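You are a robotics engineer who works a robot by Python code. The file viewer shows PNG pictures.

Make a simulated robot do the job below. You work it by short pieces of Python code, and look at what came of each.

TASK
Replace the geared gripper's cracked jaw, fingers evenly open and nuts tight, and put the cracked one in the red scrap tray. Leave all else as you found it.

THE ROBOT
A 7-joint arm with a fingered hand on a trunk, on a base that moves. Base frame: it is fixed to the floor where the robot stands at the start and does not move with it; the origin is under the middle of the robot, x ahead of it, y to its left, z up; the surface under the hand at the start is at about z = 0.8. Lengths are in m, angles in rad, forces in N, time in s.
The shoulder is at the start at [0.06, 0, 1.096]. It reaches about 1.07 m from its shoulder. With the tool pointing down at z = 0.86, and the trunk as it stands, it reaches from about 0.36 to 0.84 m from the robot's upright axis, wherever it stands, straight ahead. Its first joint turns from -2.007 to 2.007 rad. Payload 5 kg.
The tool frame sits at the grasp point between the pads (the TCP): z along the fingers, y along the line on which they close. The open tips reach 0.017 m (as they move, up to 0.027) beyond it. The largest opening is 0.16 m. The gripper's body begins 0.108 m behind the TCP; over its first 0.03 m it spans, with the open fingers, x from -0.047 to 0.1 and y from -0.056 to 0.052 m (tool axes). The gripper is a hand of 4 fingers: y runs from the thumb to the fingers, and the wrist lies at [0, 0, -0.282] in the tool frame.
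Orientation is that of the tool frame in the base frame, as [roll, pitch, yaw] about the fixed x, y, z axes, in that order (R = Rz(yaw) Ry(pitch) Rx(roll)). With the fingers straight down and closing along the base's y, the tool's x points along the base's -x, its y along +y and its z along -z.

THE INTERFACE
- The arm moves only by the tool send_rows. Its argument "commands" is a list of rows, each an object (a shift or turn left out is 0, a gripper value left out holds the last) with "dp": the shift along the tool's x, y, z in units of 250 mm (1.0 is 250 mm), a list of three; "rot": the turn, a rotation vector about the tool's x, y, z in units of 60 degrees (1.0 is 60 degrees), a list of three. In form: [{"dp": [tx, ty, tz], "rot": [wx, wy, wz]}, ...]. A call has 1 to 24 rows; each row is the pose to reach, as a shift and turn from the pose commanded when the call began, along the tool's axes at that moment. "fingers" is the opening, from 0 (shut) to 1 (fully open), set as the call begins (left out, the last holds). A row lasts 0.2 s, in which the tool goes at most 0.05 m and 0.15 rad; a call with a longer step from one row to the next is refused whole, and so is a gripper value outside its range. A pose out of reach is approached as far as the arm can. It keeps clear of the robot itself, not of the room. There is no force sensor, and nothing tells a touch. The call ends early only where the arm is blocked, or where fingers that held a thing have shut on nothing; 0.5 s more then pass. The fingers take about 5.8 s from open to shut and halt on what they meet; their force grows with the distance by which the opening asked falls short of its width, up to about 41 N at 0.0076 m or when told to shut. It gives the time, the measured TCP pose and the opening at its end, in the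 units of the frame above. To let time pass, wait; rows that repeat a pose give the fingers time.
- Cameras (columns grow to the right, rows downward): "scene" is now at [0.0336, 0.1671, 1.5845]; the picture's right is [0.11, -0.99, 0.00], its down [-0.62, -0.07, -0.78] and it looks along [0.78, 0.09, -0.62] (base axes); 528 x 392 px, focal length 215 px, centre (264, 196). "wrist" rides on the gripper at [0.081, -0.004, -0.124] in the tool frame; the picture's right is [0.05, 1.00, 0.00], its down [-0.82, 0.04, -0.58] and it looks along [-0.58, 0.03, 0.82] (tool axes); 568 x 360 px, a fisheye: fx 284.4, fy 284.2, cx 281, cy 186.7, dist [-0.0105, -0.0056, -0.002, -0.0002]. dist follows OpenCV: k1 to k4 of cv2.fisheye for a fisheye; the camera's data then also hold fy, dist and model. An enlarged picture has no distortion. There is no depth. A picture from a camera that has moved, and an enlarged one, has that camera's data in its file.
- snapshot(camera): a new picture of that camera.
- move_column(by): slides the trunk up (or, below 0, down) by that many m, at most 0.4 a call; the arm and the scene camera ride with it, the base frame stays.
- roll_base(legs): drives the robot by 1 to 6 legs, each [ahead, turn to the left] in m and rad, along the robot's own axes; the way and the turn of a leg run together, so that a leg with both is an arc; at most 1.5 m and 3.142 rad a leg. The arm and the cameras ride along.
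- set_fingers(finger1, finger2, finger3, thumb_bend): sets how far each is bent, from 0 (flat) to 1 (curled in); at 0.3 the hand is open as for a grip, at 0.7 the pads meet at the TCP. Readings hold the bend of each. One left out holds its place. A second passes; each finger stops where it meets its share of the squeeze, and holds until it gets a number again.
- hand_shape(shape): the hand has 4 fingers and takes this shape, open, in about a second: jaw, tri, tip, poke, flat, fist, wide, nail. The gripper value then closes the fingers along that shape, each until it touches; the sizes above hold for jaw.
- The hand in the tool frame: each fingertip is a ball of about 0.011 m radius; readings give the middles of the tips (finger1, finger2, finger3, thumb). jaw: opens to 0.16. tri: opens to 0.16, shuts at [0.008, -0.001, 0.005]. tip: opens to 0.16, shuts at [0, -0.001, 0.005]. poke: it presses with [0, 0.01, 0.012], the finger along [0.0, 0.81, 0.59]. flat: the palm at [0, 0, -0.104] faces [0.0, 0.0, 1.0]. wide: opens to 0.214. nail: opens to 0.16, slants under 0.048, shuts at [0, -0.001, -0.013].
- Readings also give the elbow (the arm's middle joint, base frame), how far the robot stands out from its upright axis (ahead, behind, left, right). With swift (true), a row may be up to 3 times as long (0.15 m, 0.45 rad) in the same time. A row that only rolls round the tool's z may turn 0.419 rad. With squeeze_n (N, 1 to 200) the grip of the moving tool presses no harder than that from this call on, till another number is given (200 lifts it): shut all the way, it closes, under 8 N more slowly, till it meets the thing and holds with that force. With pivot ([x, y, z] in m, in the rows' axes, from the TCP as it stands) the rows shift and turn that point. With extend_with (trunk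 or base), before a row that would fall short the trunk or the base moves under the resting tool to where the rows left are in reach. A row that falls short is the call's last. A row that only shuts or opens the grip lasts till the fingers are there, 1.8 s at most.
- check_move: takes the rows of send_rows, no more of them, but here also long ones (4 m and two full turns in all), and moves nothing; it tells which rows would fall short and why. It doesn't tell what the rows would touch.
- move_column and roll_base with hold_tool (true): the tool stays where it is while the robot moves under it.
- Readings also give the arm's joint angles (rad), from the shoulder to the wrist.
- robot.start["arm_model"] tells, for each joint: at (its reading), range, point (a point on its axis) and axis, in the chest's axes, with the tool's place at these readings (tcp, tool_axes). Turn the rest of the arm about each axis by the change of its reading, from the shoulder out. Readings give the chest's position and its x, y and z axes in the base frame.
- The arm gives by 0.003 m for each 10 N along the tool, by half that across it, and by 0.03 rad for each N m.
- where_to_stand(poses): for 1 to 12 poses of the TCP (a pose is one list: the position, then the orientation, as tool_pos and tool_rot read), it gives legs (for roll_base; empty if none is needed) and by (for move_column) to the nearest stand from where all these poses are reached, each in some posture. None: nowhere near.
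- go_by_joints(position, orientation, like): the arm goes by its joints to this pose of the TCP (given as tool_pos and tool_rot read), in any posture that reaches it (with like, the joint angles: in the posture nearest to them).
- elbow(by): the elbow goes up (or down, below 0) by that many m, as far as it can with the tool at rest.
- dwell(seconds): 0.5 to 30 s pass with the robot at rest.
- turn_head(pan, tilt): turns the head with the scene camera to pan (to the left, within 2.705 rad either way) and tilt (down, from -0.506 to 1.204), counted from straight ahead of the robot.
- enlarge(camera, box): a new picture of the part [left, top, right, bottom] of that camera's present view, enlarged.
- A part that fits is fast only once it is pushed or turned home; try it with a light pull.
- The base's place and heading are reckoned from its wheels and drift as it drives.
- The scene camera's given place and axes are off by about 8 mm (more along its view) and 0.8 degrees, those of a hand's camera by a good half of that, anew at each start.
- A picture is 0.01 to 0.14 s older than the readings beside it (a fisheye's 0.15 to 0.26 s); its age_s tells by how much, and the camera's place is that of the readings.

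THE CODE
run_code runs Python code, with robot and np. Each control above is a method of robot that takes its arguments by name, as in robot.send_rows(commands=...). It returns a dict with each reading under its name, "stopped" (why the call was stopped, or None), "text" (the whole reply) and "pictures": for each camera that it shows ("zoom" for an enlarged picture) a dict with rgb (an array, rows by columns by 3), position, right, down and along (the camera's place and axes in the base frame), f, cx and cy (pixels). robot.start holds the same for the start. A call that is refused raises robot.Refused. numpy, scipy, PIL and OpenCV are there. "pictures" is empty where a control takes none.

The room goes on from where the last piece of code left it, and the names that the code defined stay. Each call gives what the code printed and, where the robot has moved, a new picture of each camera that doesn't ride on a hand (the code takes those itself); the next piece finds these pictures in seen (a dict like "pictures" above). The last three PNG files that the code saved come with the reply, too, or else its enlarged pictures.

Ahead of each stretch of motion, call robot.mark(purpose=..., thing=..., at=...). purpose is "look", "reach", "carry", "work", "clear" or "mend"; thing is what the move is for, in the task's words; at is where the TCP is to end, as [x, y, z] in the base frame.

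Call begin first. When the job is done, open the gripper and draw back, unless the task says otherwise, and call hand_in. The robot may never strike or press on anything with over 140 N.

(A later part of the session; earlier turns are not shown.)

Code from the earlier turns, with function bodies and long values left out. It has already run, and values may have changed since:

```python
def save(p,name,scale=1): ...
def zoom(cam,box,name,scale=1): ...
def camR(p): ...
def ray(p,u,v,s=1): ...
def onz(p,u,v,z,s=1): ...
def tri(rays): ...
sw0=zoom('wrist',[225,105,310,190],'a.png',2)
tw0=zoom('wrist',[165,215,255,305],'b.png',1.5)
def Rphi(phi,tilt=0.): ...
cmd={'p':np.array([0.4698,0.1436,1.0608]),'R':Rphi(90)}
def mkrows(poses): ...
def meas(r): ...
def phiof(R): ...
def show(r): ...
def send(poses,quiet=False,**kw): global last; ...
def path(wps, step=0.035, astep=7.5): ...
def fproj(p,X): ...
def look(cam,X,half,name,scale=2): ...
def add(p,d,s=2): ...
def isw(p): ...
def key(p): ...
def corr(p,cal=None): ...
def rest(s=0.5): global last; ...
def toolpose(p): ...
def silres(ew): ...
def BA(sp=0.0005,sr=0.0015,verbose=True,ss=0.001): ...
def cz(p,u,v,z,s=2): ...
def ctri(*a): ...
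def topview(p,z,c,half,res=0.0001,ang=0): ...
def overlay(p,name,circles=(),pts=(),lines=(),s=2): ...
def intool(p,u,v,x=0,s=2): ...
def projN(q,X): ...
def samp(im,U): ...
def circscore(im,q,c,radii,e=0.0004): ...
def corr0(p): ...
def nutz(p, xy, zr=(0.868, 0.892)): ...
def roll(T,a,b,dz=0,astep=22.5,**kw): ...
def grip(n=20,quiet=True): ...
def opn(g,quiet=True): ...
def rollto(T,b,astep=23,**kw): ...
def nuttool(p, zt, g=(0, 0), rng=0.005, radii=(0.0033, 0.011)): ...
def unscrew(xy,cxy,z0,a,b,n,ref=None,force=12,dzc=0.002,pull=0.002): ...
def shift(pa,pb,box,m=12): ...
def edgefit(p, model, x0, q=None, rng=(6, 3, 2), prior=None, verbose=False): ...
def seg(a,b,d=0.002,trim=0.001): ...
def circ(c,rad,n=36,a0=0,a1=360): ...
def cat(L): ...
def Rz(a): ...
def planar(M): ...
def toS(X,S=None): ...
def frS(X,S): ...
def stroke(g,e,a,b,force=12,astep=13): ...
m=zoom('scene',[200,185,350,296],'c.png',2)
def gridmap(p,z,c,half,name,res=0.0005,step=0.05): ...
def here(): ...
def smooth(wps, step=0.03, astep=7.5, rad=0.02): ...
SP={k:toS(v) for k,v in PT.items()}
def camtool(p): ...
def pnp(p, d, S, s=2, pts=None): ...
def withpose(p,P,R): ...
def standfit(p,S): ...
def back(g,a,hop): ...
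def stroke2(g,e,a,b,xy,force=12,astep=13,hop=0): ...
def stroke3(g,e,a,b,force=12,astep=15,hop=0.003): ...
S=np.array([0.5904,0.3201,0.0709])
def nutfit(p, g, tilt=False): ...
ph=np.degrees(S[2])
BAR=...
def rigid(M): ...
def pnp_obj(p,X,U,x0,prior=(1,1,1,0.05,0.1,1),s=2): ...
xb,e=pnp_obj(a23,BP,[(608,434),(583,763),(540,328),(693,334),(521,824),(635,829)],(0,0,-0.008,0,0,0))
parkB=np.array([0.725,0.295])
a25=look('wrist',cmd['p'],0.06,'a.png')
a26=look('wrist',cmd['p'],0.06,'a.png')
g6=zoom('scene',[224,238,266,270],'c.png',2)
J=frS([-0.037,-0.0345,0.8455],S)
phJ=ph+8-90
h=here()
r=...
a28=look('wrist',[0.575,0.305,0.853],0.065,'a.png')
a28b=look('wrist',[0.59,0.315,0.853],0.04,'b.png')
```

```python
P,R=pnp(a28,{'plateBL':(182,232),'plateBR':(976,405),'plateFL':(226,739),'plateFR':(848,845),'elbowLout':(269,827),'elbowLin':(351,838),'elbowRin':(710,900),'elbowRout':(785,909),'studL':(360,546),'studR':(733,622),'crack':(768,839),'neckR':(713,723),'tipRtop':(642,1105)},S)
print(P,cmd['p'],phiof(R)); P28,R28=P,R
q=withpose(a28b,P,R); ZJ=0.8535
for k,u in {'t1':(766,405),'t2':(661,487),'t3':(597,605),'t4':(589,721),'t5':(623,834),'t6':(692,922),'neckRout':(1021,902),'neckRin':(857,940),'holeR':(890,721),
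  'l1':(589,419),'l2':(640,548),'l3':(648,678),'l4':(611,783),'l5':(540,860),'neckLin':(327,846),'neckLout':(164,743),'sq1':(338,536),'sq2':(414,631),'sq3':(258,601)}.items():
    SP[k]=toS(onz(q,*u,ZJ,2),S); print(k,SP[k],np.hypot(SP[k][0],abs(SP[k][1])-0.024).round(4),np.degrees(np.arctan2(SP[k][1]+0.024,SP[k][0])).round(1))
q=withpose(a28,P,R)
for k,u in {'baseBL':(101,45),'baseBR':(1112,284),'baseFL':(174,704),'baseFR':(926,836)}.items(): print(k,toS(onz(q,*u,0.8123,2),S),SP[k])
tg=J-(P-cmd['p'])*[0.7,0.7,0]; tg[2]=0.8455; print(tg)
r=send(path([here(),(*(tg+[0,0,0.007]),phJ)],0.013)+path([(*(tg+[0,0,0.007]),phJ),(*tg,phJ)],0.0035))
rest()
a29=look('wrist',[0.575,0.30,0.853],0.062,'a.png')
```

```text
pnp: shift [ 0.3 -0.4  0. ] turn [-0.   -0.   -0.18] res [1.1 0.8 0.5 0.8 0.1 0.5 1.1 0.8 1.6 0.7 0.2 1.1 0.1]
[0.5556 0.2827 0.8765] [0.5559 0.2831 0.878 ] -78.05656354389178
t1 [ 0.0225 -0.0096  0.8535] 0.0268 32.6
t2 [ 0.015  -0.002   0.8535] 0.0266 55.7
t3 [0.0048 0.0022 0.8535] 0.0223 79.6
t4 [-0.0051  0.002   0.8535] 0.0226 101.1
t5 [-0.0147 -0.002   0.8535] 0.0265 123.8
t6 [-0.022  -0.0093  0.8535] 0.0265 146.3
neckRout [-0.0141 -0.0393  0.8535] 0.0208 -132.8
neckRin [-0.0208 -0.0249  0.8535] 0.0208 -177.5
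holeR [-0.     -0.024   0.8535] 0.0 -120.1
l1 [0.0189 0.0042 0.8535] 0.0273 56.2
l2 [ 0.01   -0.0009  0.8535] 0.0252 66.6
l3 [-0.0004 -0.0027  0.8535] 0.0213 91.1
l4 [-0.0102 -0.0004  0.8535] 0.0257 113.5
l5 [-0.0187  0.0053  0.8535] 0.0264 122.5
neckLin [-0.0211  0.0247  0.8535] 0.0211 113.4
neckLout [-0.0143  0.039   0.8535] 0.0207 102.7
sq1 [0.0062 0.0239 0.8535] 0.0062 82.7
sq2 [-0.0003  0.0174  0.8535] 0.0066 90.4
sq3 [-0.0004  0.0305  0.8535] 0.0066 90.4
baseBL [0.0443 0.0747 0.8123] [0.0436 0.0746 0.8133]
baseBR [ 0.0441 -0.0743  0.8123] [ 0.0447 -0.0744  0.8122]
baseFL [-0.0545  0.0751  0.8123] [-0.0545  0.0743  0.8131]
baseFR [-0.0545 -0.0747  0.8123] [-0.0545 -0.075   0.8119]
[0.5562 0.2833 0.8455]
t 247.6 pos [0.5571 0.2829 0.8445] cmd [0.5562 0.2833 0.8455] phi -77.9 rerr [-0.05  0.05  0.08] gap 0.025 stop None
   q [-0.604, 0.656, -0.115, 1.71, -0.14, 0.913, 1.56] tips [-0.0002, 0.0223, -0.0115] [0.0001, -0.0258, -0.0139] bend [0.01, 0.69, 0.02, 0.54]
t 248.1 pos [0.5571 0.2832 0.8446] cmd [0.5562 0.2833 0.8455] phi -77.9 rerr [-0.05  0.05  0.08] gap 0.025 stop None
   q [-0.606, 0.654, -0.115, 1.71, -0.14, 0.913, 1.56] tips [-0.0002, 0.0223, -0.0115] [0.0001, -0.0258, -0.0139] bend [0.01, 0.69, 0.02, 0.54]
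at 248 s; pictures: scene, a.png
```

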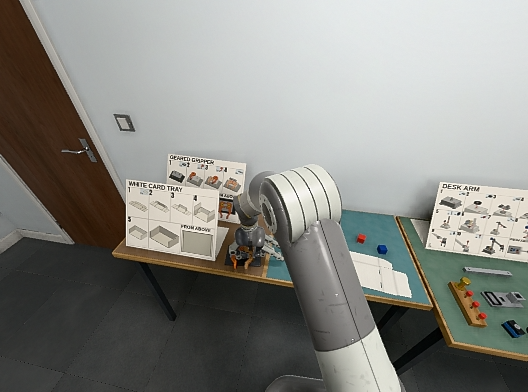

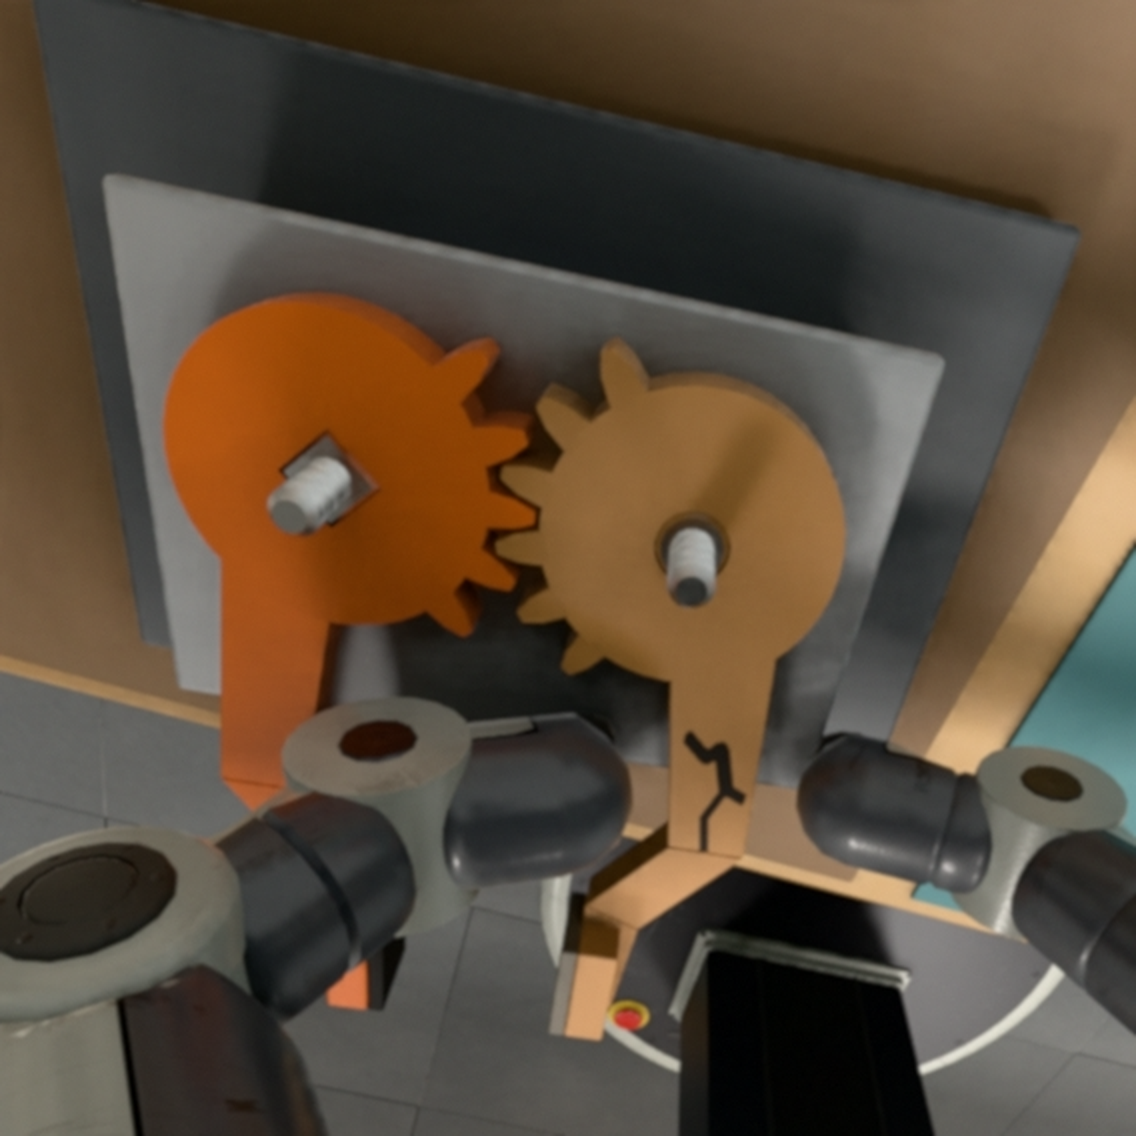

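```python
P,R=pnp(a29,{'plateBL':(102,179),'plateBR':(945,361),'plateFL':(180,691),'elbowLout':(221,777),'elbowRin':(667,848),'elbowRout':(745,857),'studL':(287,517),'studR':(690,592),'crack':(725,790),'neckR':(671,681),'tipRtop':(602,1040)},S)
print(P,cmd['p'],phiof(R),R.T@(frS(SP['holeR'],S)-P)); P29,R29=P,R
r=grip(10,False); rest(); 
a30=look('wrist',[0.575,0.30,0.853],0.062,'a.png')
robot.mark(purpose='carry',thing='cracked jaw',at=[0.85,0.012,0.82])
h=here(); r=send(path([h,(h[0],h[1],h[2]+0.014,h[3])],0.0028)); rest()
a31=look('wrist',[0.575,0.30,0.86],0.062,'b.png')
g7=zoom('scene',[224,238,266,270],'c.png',2)
```

```text
pnp: shift [ 0.1 -0.8 -0.4] turn [-0.01  0.1  -0.23] res [0.5 1.3 0.6 1.4 1.6 0.9 0.2 0.8 0.7 1.  0.2]
[0.5555 0.2821 0.8449] [0.5562 0.2833 0.8455] -78.11513917657432 [ 0.0387 -0.0062 -0.0087]
t 249.8 pos [0.5571 0.2831 0.8446] cmd [0.5562 0.2833 0.8455] phi -77.9 rerr [-0.05  0.05  0.08] gap 0.0075 stop None
   q [-0.606, 0.654, -0.115, 1.71, -0.14, 0.911, 1.56] tips [-0.0002, 0.0138, -0.0112] [-0.0007, -0.0182, -0.0143] bend [0.13, 0.74, 0.13, 0.58]
t 250.3 pos [0.5571 0.2832 0.8449] cmd [0.5562 0.2833 0.8455] phi -77.9 rerr [-0.03 -0.01  0.08] gap 0.0067 stop None
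   q [-0.606, 0.654, -0.115, 1.71, -0.14, 0.913, 1.56] tips [-0.0002, 0.0138, -0.0112] [-0.0007, -0.0182, -0.0143] bend [0.2, 0.73, 0.2, 0.58]
t 251.7 pos [0.5548 0.284  0.8582] cmd [0.5562 0.2833 0.8595] phi -77.9 rerr [-0.03 -0.01  0.08] gap 0.0057 stop None
   q [-0.609, 0.634, -0.12, 1.705, -0.152, 0.944, 1.555] tips [0.0001, 0.0114, -0.0116] [-0.0007, -0.0182, -0.0143] bend [0.26, 0.74, 0.18, 0.58]
t 252.2 pos [0.5547 0.2839 0.8579] cmd [0.5562 0.2833 0.8595] phi -77.9 rerr [-0.05  0.05  0.08] gap 0.0057 stop None
   q [-0.609, 0.634, -0.12, 1.705, -0.152, 0.944, 1.555] tips [0.0001, 0.0114, -0.0116] [-0.0007, -0.0182, -0.0143] bend [0.26, 0.74, 0.18, 0.58]
at 252 s; pictures: scene, a.png, b.png, c.png
```

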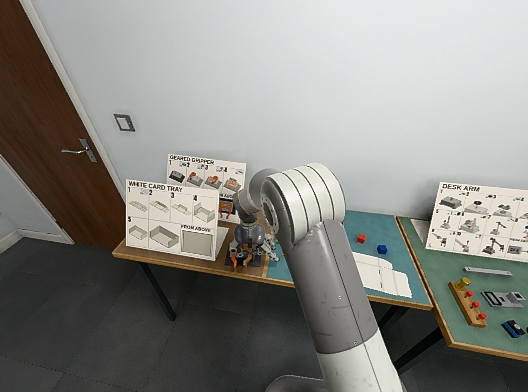

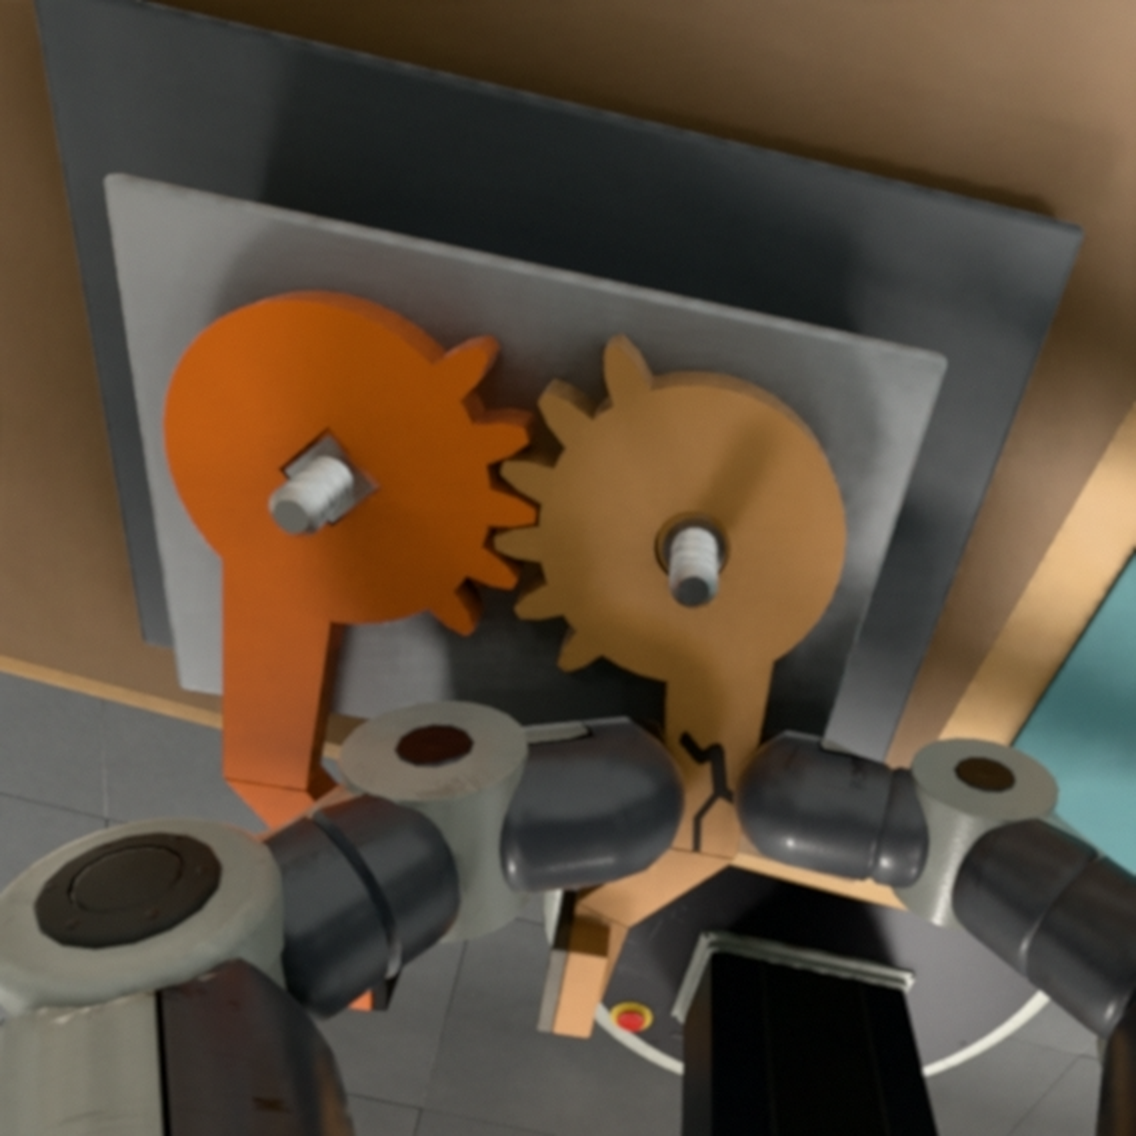

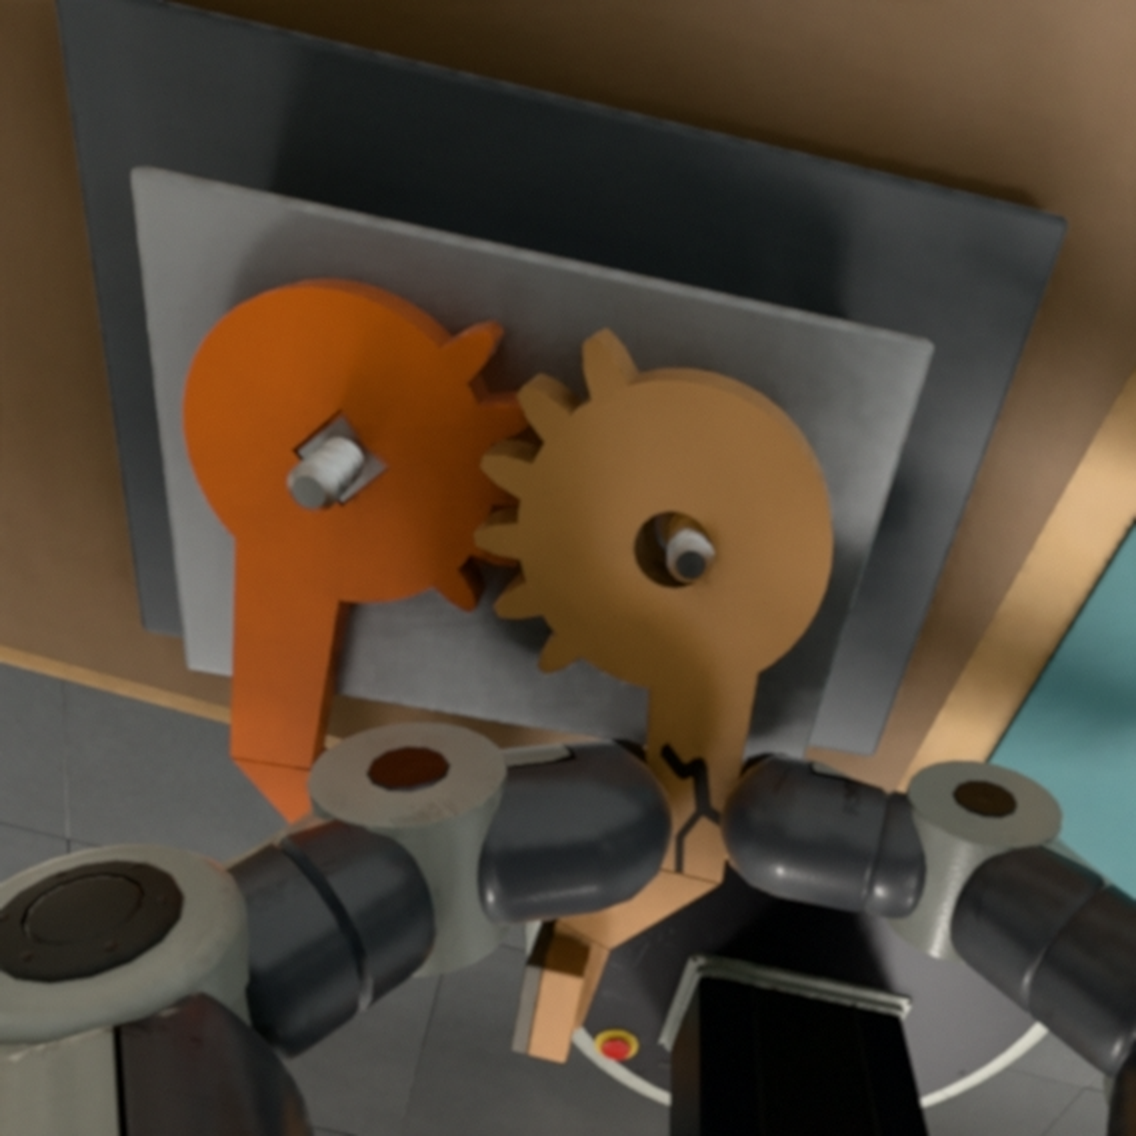

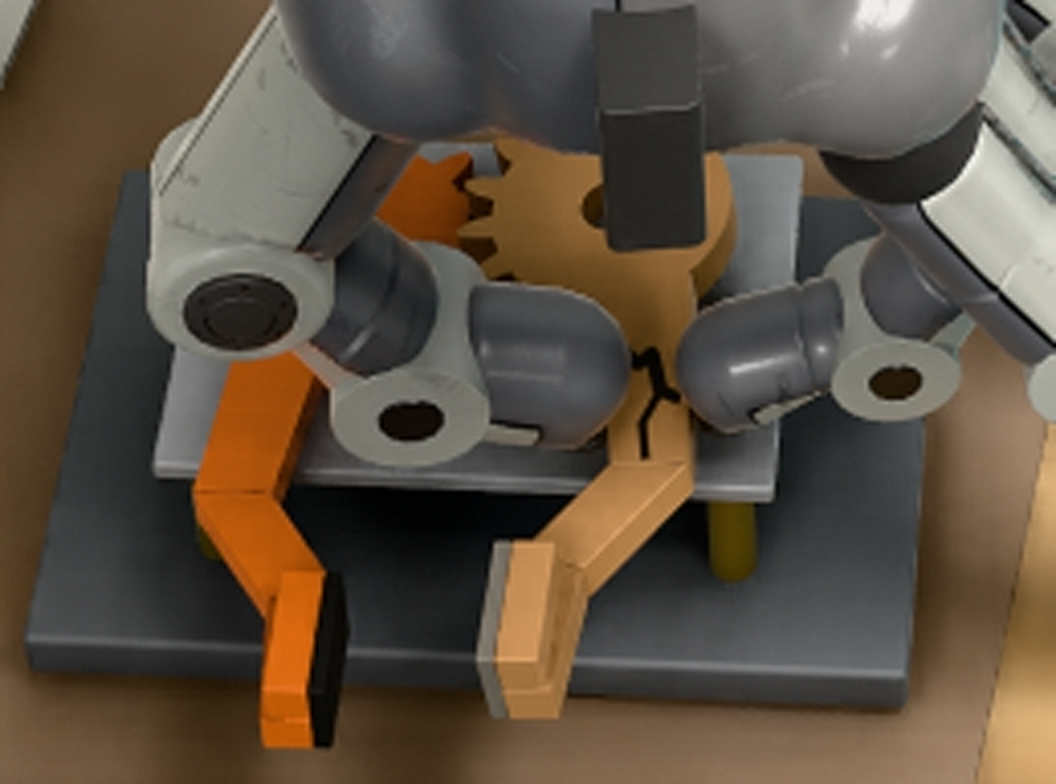

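```python
print([cz(tw0,*a,0.8023,1.5) for a in [(235,142),(690,180)]])
for z in (0.825,0.83,0.835): print(z,[cz(tw0,*a,z,1.5) for a in [(188,222),(680,260),(250,640),(667,670)]])
print(cz(m,718,310,0.8023),[cz(m,718,281,z) for z in (0.825,0.83,0.835)])
for tl in (12,-12): print(tl,Rphi(-88,tl)[:,2])
print(robot.check_move(commands=mkrows(path([here(),(0.556,0.283,0.90,phJ),(0.85,0.012,0.89,-88,12),(0.85,0.012,0.82,-88,12)],0.04)))['text'])
JK=['t1','t2','t3','t4','t5','t6','neckRout','neckRin','holeR','elbowRout','crack','tipRtop']
JP={k:(SP[k]-SP['holeR'])*[1,-1,-1] for k in JK+['elbowRin']}
d={'t1':(597,341),'t2':(520,395),'t3':(481,463),'t4':(475,540),'t5':(496,611),'t6':(541,667),'neckRout':(759,675),'neckRin':(650,688),'holeR':(674,549),'elbowRout':(723,881),'crack':(703,810),'tipRtop':(566,1064)}
xj,e=pnp_obj(a31,[JP[k] for k in d],list(d.values()),(0.039,-0.006,-0.005,0,0,0.14),prior=(1,1,1,0.3,0.3,1)); print(xj,e,np.degrees(xj[3:]))
```

```text
[array([ 0.775 , -0.0394,  0.8023]), array([0.781 , 0.0667, 0.8023])]
0.825 [array([ 0.7781, -0.0436,  0.825 ]), array([0.7837, 0.0675, 0.825 ]), array([ 0.9373, -0.0535,  0.825 ]), array([0.9437, 0.0572, 0.825 ])]
0.83 [array([ 0.7727, -0.0411,  0.83  ]), array([0.7782, 0.0684, 0.83  ]), array([ 0.9298, -0.0509,  0.83  ]), array([0.9361, 0.0583, 0.83  ])]
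0.835 [array([ 0.7673, -0.0386,  0.835 ]), array([0.7728, 0.0694, 0.835 ]), array([ 0.9222, -0.0482,  0.835 ]), array([0.9284, 0.0594, 0.835 ])]
[0.777  0.0659 0.8023] [array([0.7828, 0.0684, 0.825 ]), array([0.7779, 0.0691, 0.83  ]), array([0.773 , 0.0697, 0.835 ])]
12 [ 0.2078  0.0073 -0.9781]
-12 [-0.2078 -0.0073 -0.9781]
every row is in reach
fingertips at the last pose, as now bent (base frame): [[0.884, -0.083, 0.822], [0.848, -0.001, 0.832], [0.825, -0.093, 0.812], [0.847, 0.029, 0.834]]
[ 0.0384 -0.0072 -0.0046 -0.101  -0.0072  0.16  ] 2.3 [-5.7885 -0.414   9.1658]
at 252 s; pictures: scene
```

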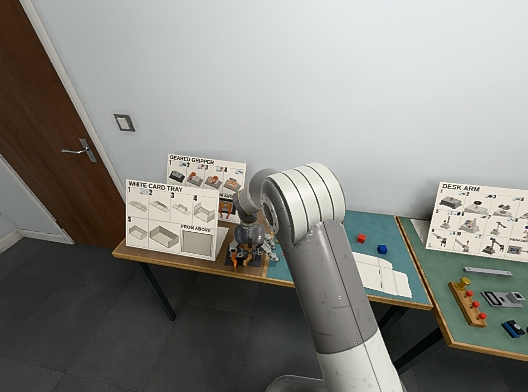

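```python
h=here(); up=(h[0]+0.001,h[1]-0.001,0.878,phJ); TR=(0.852,0.008)
robot.mark(purpose='carry',thing='cracked jaw',at=[*TR,0.826])
r=send(path([h,up],0.004)+smooth([up,(up[0],up[1],0.90,phJ),(TR[0]-0.005,TR[1],0.895,-89,15),(*TR,0.836,-89,15)],0.03,rad=0.025))
rest()
a32=look('wrist',[*TR,0.82],0.11,'a.png')
g8=zoom('scene',[224,238,266,270],'c.png',2); print(standfit(g8,S))
```

```text
t 257.0 pos [0.853  0.0075 0.8349] cmd [0.852 0.008 0.836] phi -89.0 rerr [0.03 0.1  0.04] gap 0.0057 stop None
   q [-0.084, 1.052, -0.159, 1.005, -0.072, 0.976, 1.206] tips [0.0001, 0.0114, -0.0116] [-0.0007, -0.0182, -0.0143] bend [0.26, 0.74, 0.18, 0.58]
t 257.5 pos [0.853  0.0075 0.835 ] cmd [0.852 0.008 0.836] phi -89.0 rerr [0.03 0.1  0.04] gap 0.0057 stop None
   q [-0.084, 1.051, -0.159, 1.009, -0.072, 0.974, 1.208] tips [0.0001, 0.0114, -0.0116] [-0.0007, -0.0182, -0.0143] bend [0.26, 0.74, 0.18, 0.58]
(array([0.5903, 0.3201, 0.068 ]), (183, 291))
at 257 s; pictures: scene, a.png, c.png
```

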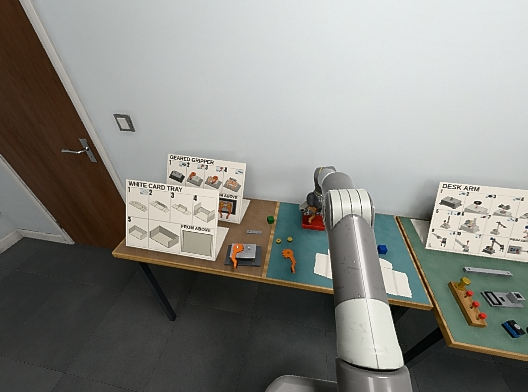

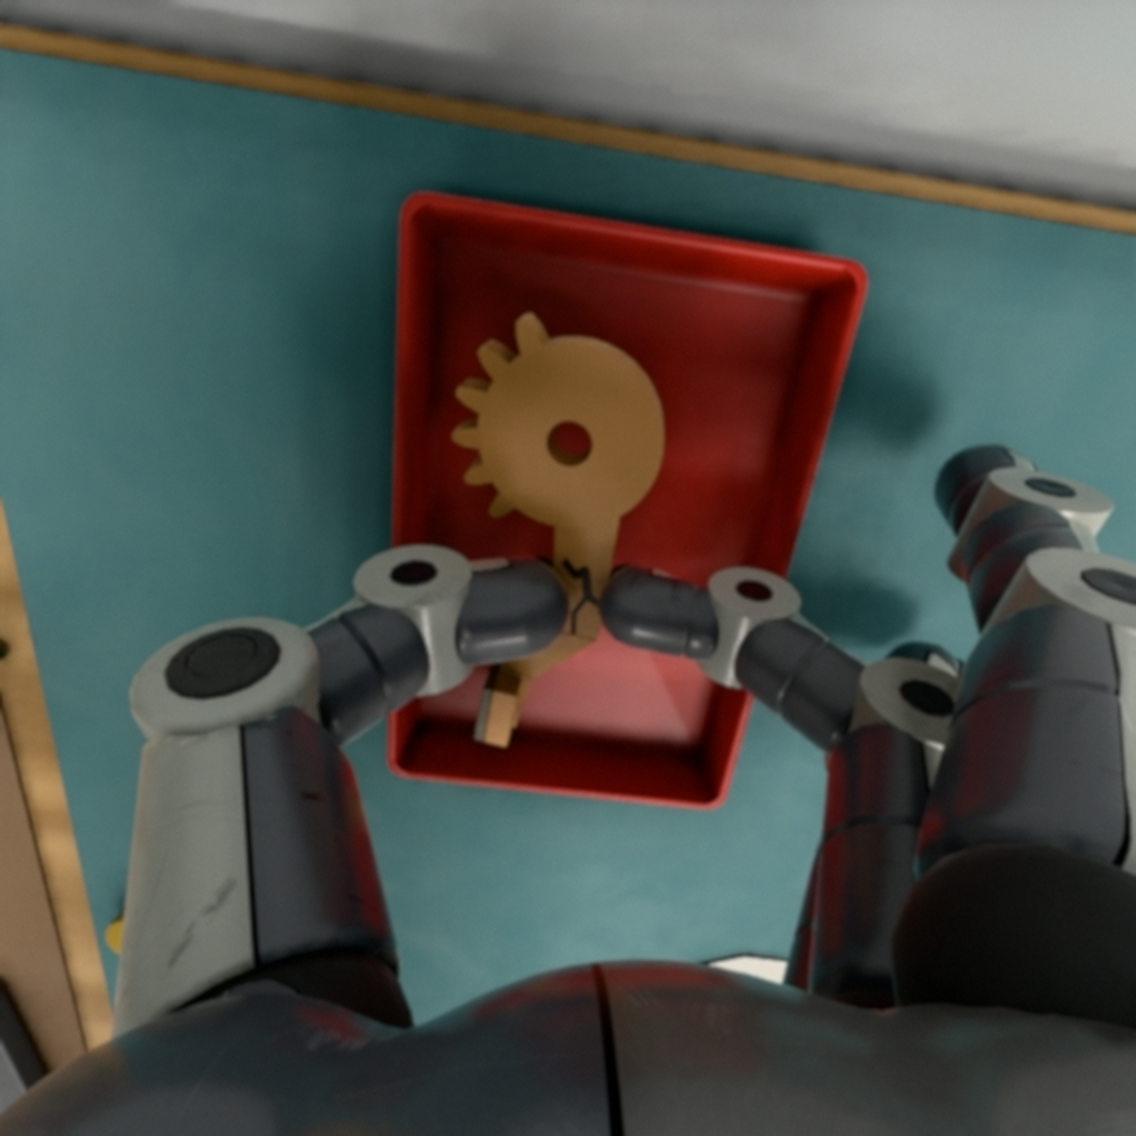

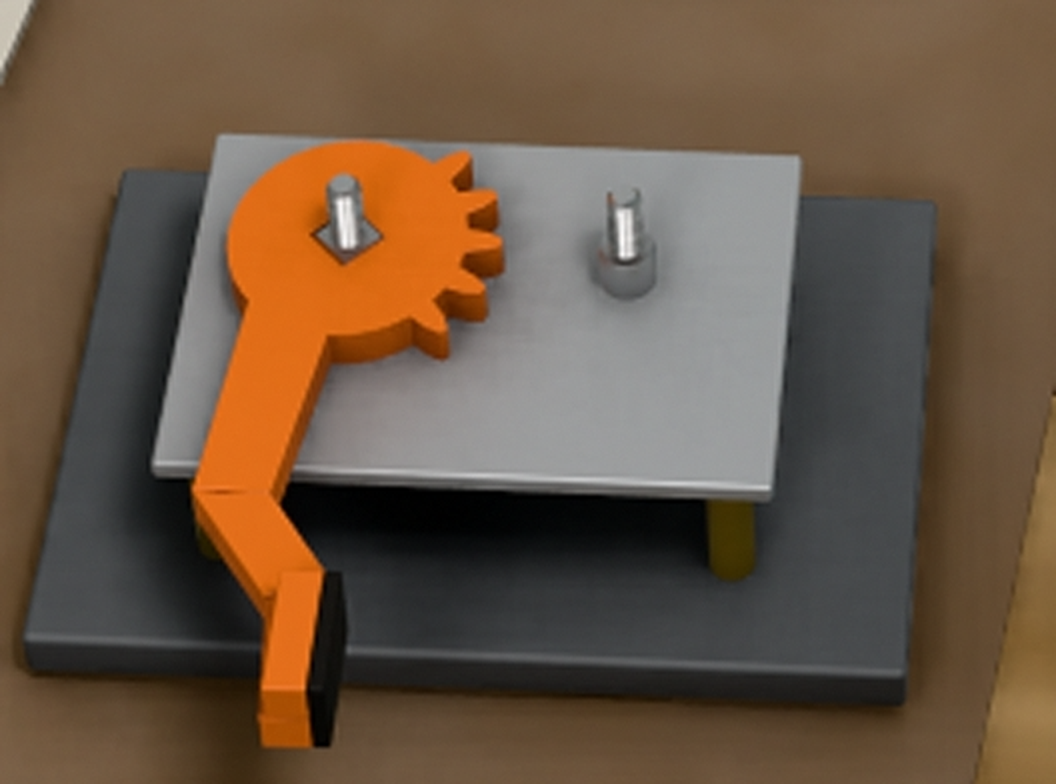

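```python
def fit2d(A,B):
    A=np.array(A)[:,:2];B=np.array(B)[:,:2]; a=A-A.mean(0);b=B-B.mean(0); th=np.arctan2((a[:,0]*b[:,1]-a[:,1]*b[:,0]).sum(),(a*b).sum()); R=Rz(th)[:2,:2]; t=B.mean(0)-R@A.mean(0)
    return np.array([*t,th]),np.linalg.norm(A@R.T+t-B,axis=1).max()
d={'holeR':(614,870),'elbowRout':(342,524),'elbowRin':(451,500),'neckRin':(565,727),'neckRout':(463,797),'t1':(772,994),'t6':(690,690),'t3':(832,864)}
SS,e=fit2d([SP[k] for k in d],[cz(sw0,*u,0.8103) for u in d.values()]); print(SS,np.degrees(SS[2]),e)
r=send(path([(*cmd['p'],-89,15),(*TR,0.8265,-89,15)],0.0035))
robot.mark(purpose='clear',thing='cracked jaw',at=[*TR,0.88])
opn(0.022,False)
a33=look('wrist',[*TR,0.82],0.11,'a.png')
G=frS([-0.036,-0.0343,0.8025],SS); phG=np.degrees(SS[2])+8-90; print(G,phG)
robot.mark(purpose='reach',thing='new jaw',at=G.tolist())
r=send(smooth([(*cmd['p'],-89,15),(TR[0]-0.004,TR[1],0.885,-88,14),(G[0],G[1],0.87,phG,0),(G[0],G[1],0.832,phG,0)],0.035,rad=0.025),fingers=0.025/0.16)
rest()
a34=look('wrist',[0.595,0.12,0.81],0.06,'b.png')
```

```text
[0.613  0.1526 0.2813] 16.11503578410038 0.0006430660964867211
t 258.5 pos [0.8532 0.0069 0.8277] cmd [0.852  0.008  0.8265] phi -88.9 rerr [0.14 0.11 0.07] gap 0.0057 stop None
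   q [-0.082, 1.059, -0.155, 1.016, -0.065, 0.955, 1.211] tips [0.0001, 0.0114, -0.0116] [-0.0007, -0.0182, -0.0143] bend [0.26, 0.74, 0.18, 0.58]
t 260.0 pos [0.8533 0.0069 0.828 ] cmd [0.852  0.008  0.8265] phi -89.0 rerr [0.03 0.1  0.04] gap 0.0219 stop None
   q [-0.084, 1.059, -0.155, 1.016, -0.065, 0.955, 1.211] tips [0.0, 0.0214, -0.0113] [0.0003, -0.0234, -0.0131] bend [0.03, 0.7, 0.03, 0.55]
[0.5879 0.1097 0.8025] -65.88496421589961
t 262.9 pos [0.5862 0.1089 0.8316] cmd [0.5879 0.1097 0.832 ] phi -65.9 rerr [-0.04 -0.14 -0.05] gap 0.024 stop None
   q [-0.264, 0.613, -0.072, 1.834, -0.148, 0.808, 1.096] tips [0.0003, 0.0229, -0.0121] [-0.0002, -0.0245, -0.0146] bend [0.01, 0.69, 0.02, 0.54]
t 263.5 pos [0.5864 0.1087 0.8316] cmd [0.5879 0.1097 0.832 ] phi -65.9 rerr [-0.04 -0.14 -0.05] gap 0.024 stop None
   q [-0.262, 0.613, -0.072, 1.833, -0.148, 0.808, 1.096] tips [0.0003, 0.0229, -0.0121] [-0.0002, -0.0245, -0.0146] bend [0.01, 0.69, 0.02, 0.54]
at 263 s; pictures: scene, a.png, b.png
```

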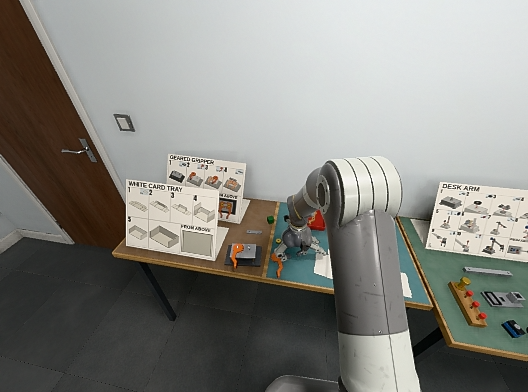

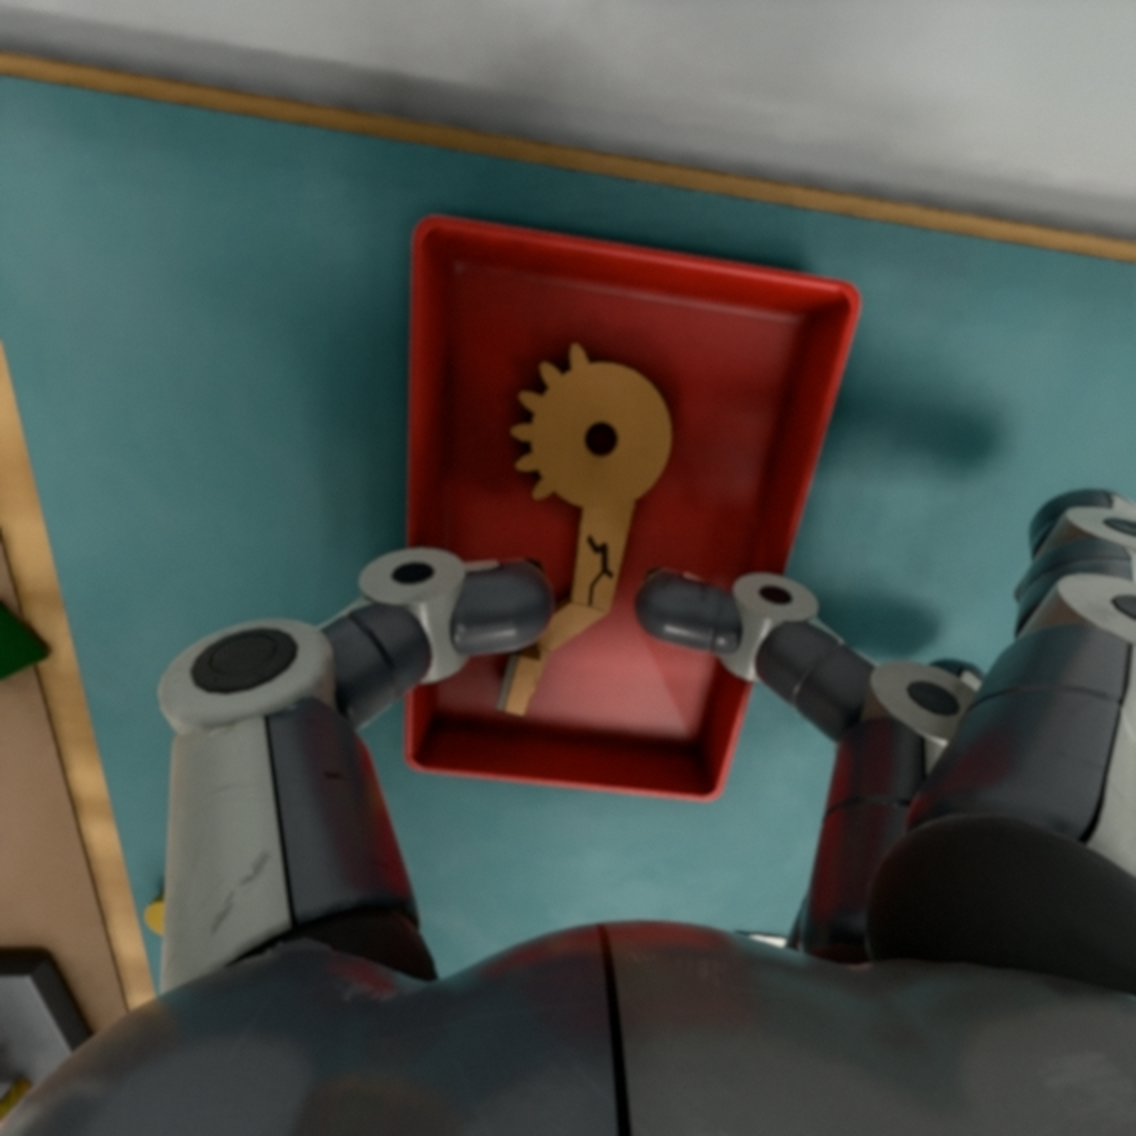

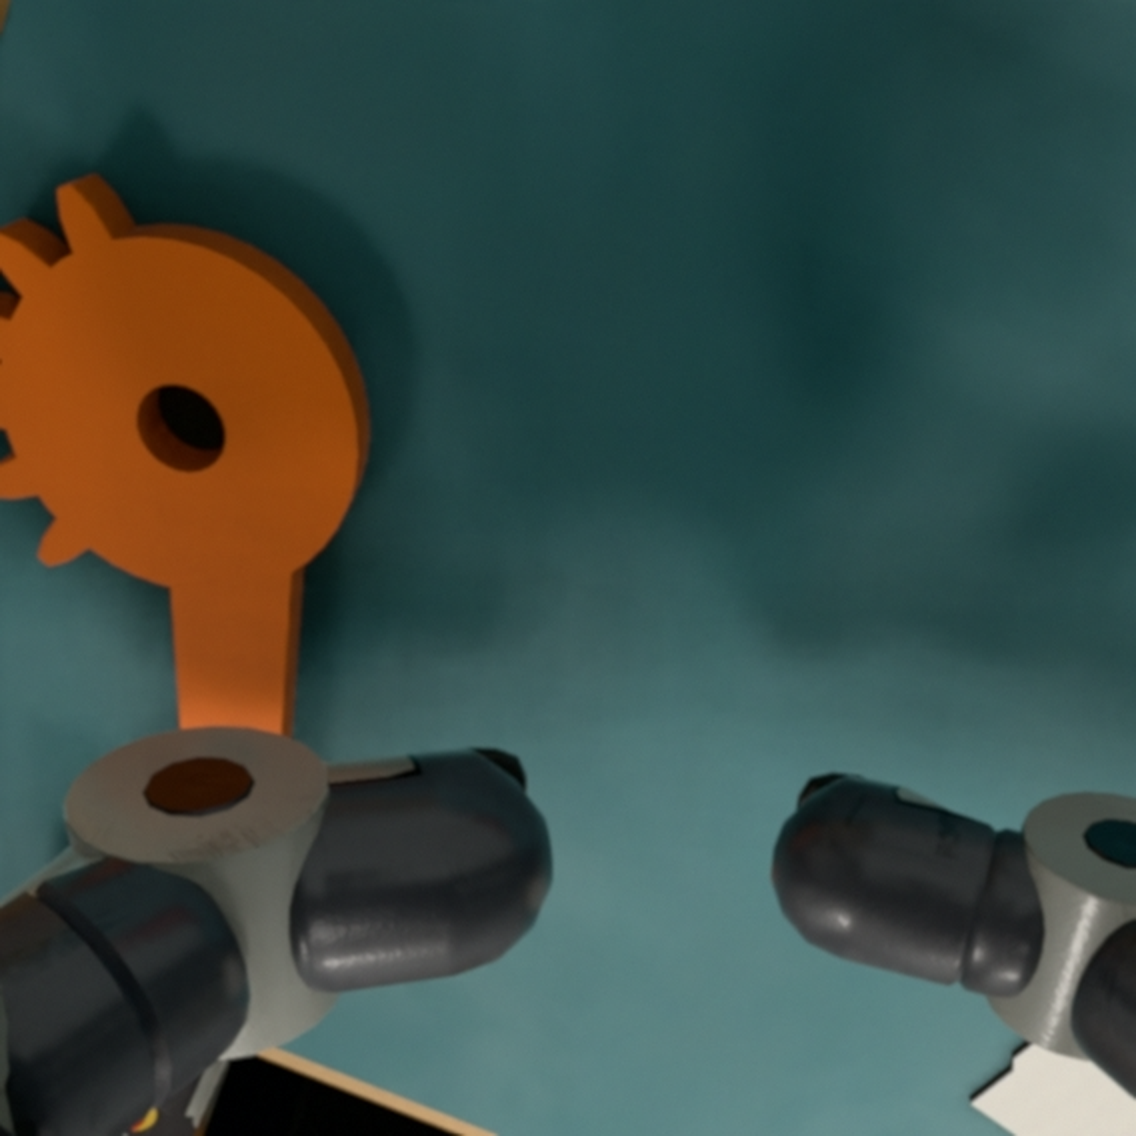

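```python
m2=zoom('scene',[200,185,350,296],'c.png',2)
a35=look('wrist',[0.57,0.16,0.81],0.07,'a.png')
b35=look('scene',[0.565,0.17,0.81],0.07,'b.png')
for p,R in smooth([(*TR,0.8265,-89,15),(TR[0]-0.004,TR[1],0.885,-88,14),(G[0],G[1],0.87,phG,0),(G[0],G[1],0.832,phG,0)],0.035,rad=0.025): print(p)
```

```text
[0.8509 0.008  0.8428]
[0.8456 0.0092 0.8746]
[0.8179 0.0198 0.8833]
[0.7875 0.0316 0.8815]
[0.7572 0.0435 0.8798]
[0.7268 0.0554 0.878 ]
[0.6964 0.0673 0.8763]
[0.6661 0.0791 0.8745]
[0.6357 0.091  0.8728]
[0.6053 0.1029 0.8706]
[0.5879 0.1097 0.8483]
[0.5879 0.1097 0.832 ]
at 263 s; pictures: c.png, a.png, b.png
```

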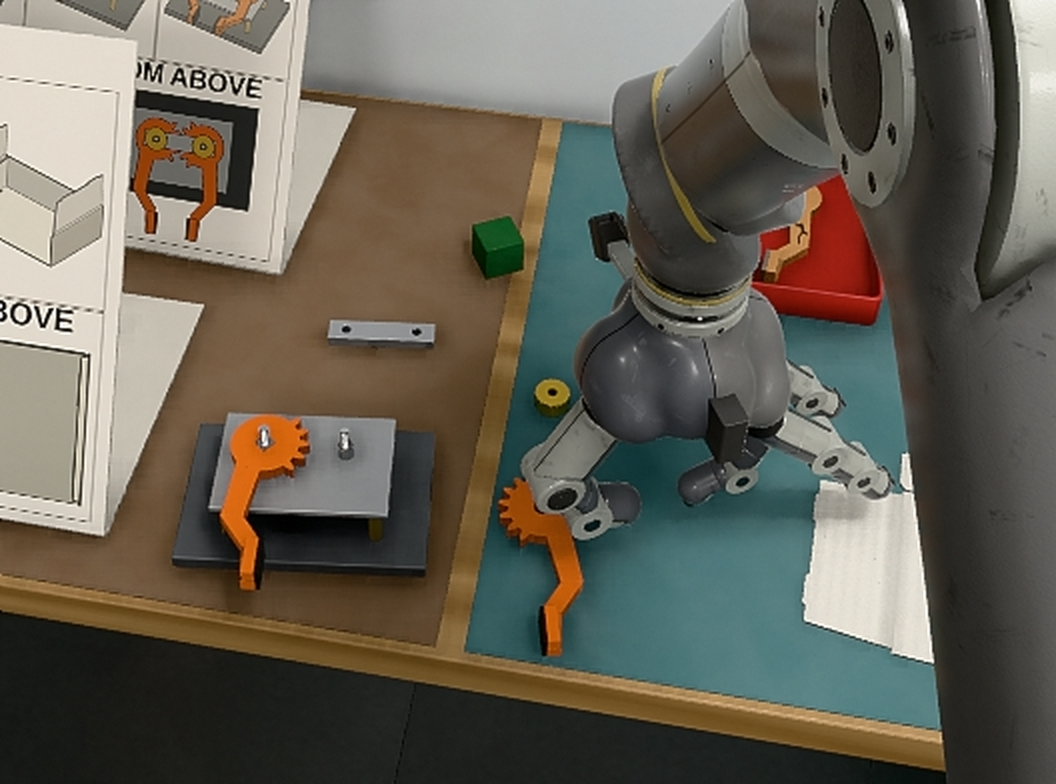

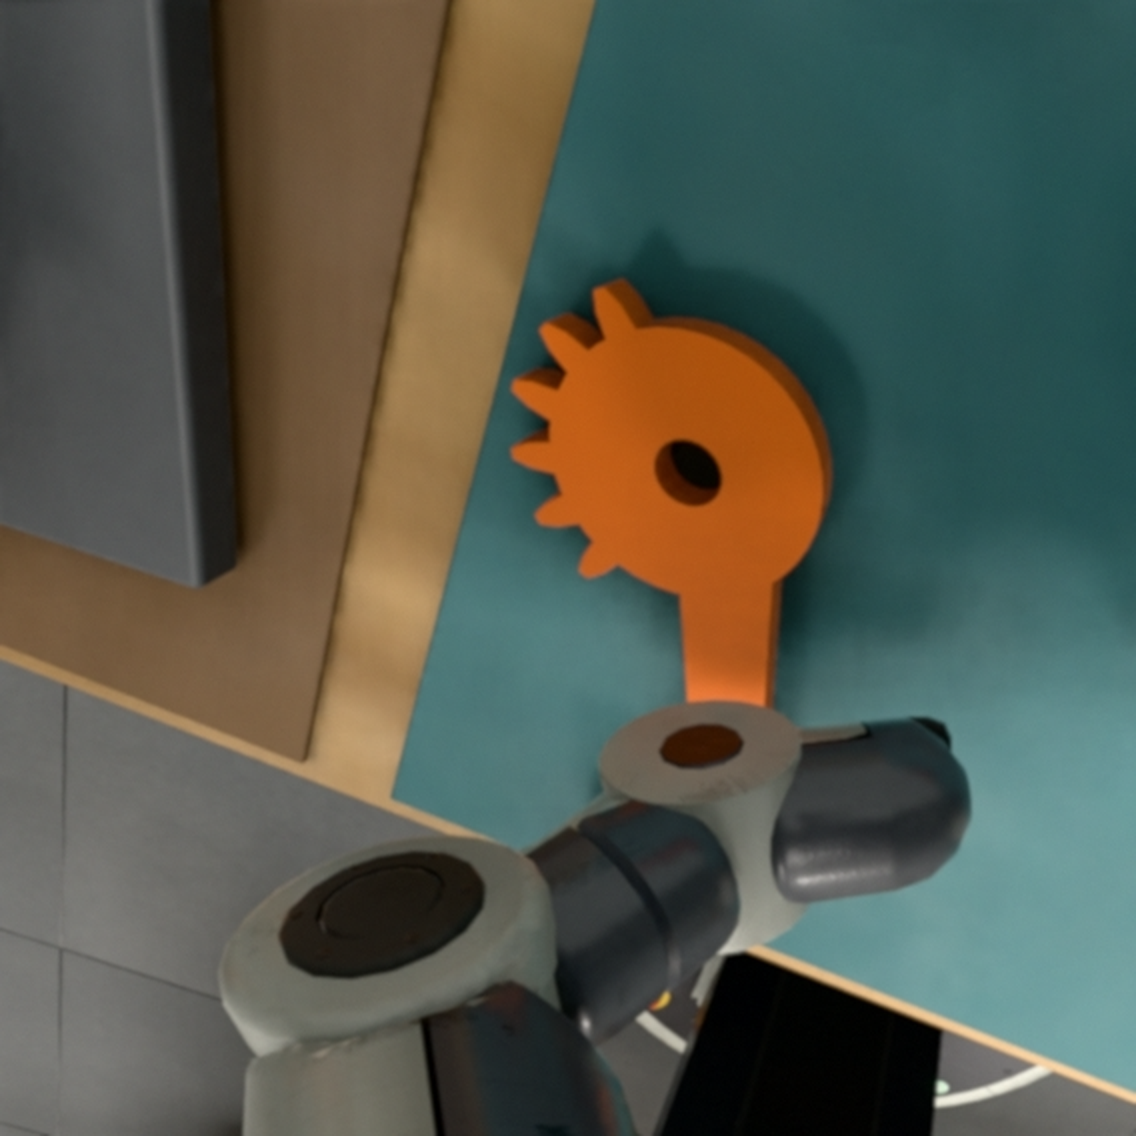

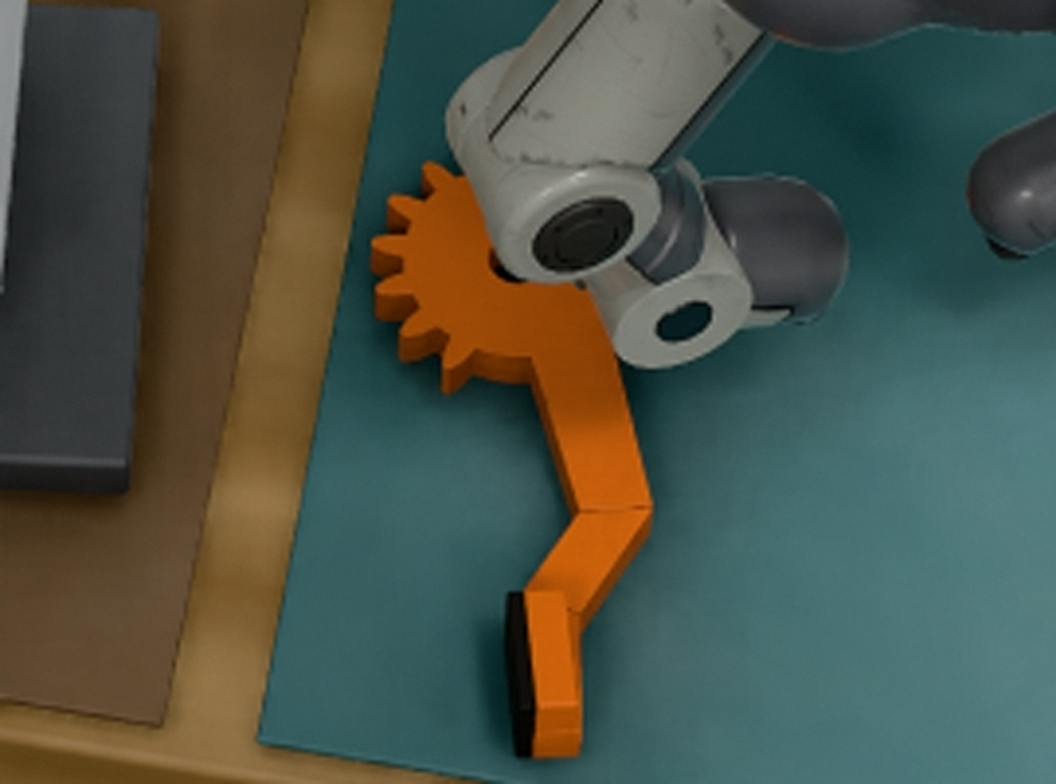

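```python
d={'holeR':(688,472),'neckRin':(679,595),'neckRout':(773,582),'t1':(598,290),'t2':(542,330),'t3':(512,386),'t4':(512,454),'t5':(536,519),'t6':(583,574)}
A=[SP[k] for k in d]; B=[cz(a35,*u,0.8103) for u in d.values()]
SS,e=fit2d(A,B); print(SS,np.degrees(SS[2]),e)
d2={'elbowRout':(651,505),'elbowRin':(581,514),'neckRin':(532,356),'t1':(428,163),'t3':(373,241)}
SS2,e=fit2d([SP[k] for k in d2],[cz(b35,*u,0.8103) for u in d2.values()]); print(SS2,np.degrees(SS2[2]),e)
xj,e=pnp_obj(a35,[JP[k] for k in d],list(d.values()),(0.03,-0.06,0.022,0,0,0.2),prior=(1,1,1,0.003,0.003,1)); print(xj,e,np.degrees(xj[3:]),toolpose(a35)[0])
SSm=(SS+SS2)/2
G=frS([-0.036,-0.0343,0.8025],SSm); phG=np.degrees(SSm[2])+8.5-90; print(G,phG)
robot.mark(purpose='reach',thing='new jaw',at=G.tolist())
r=send(smooth([here(),(G[0],G[1],0.836,phG),(G[0],G[1],0.817,phG)],0.018,rad=0.012))
rest()
a36=look('wrist',[*frS([-0.025,-0.03,0.81],SSm)],0.06,'a.png')
```

```text
[0.5912 0.2001 0.1714] 9.819857107837723 0.0009482476950144603
[0.5895 0.2005 0.1584] 9.075274039426235 0.0007809462595357725
[ 0.0345 -0.0595  0.0234  0.0003  0.0002  0.2501] 1.5 [ 0.0145  0.0136 14.3277] [0.5861 0.109  0.8299]
[0.5605 0.1606 0.8025] -72.05243442636802
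t 265.1 pos [0.5607 0.1598 0.8172] cmd [0.5605 0.1606 0.817 ] phi -72.0 rerr [-0.16 -0.17  0.04] gap 0.024 stop None
   q [-0.389, 0.62, -0.098, 1.874, -0.108, 0.754, 1.302] tips [0.0003, 0.0229, -0.0121] [-0.0002, -0.0245, -0.0146] bend [0.01, 0.69, 0.02, 0.54]
t 265.6 pos [0.5611 0.1599 0.8166] cmd [0.5605 0.1606 0.817 ] phi -72.0 rerr [-0.16 -0.17  0.04] gap 0.024 stop None
   q [-0.389, 0.62, -0.098, 1.876, -0.108, 0.752, 1.304] tips [0.0003, 0.0229, -0.0121] [-0.0002, -0.0245, -0.0146] bend [0.01, 0.69, 0.02, 0.54]
at 266 s; pictures: scene, a.png
```

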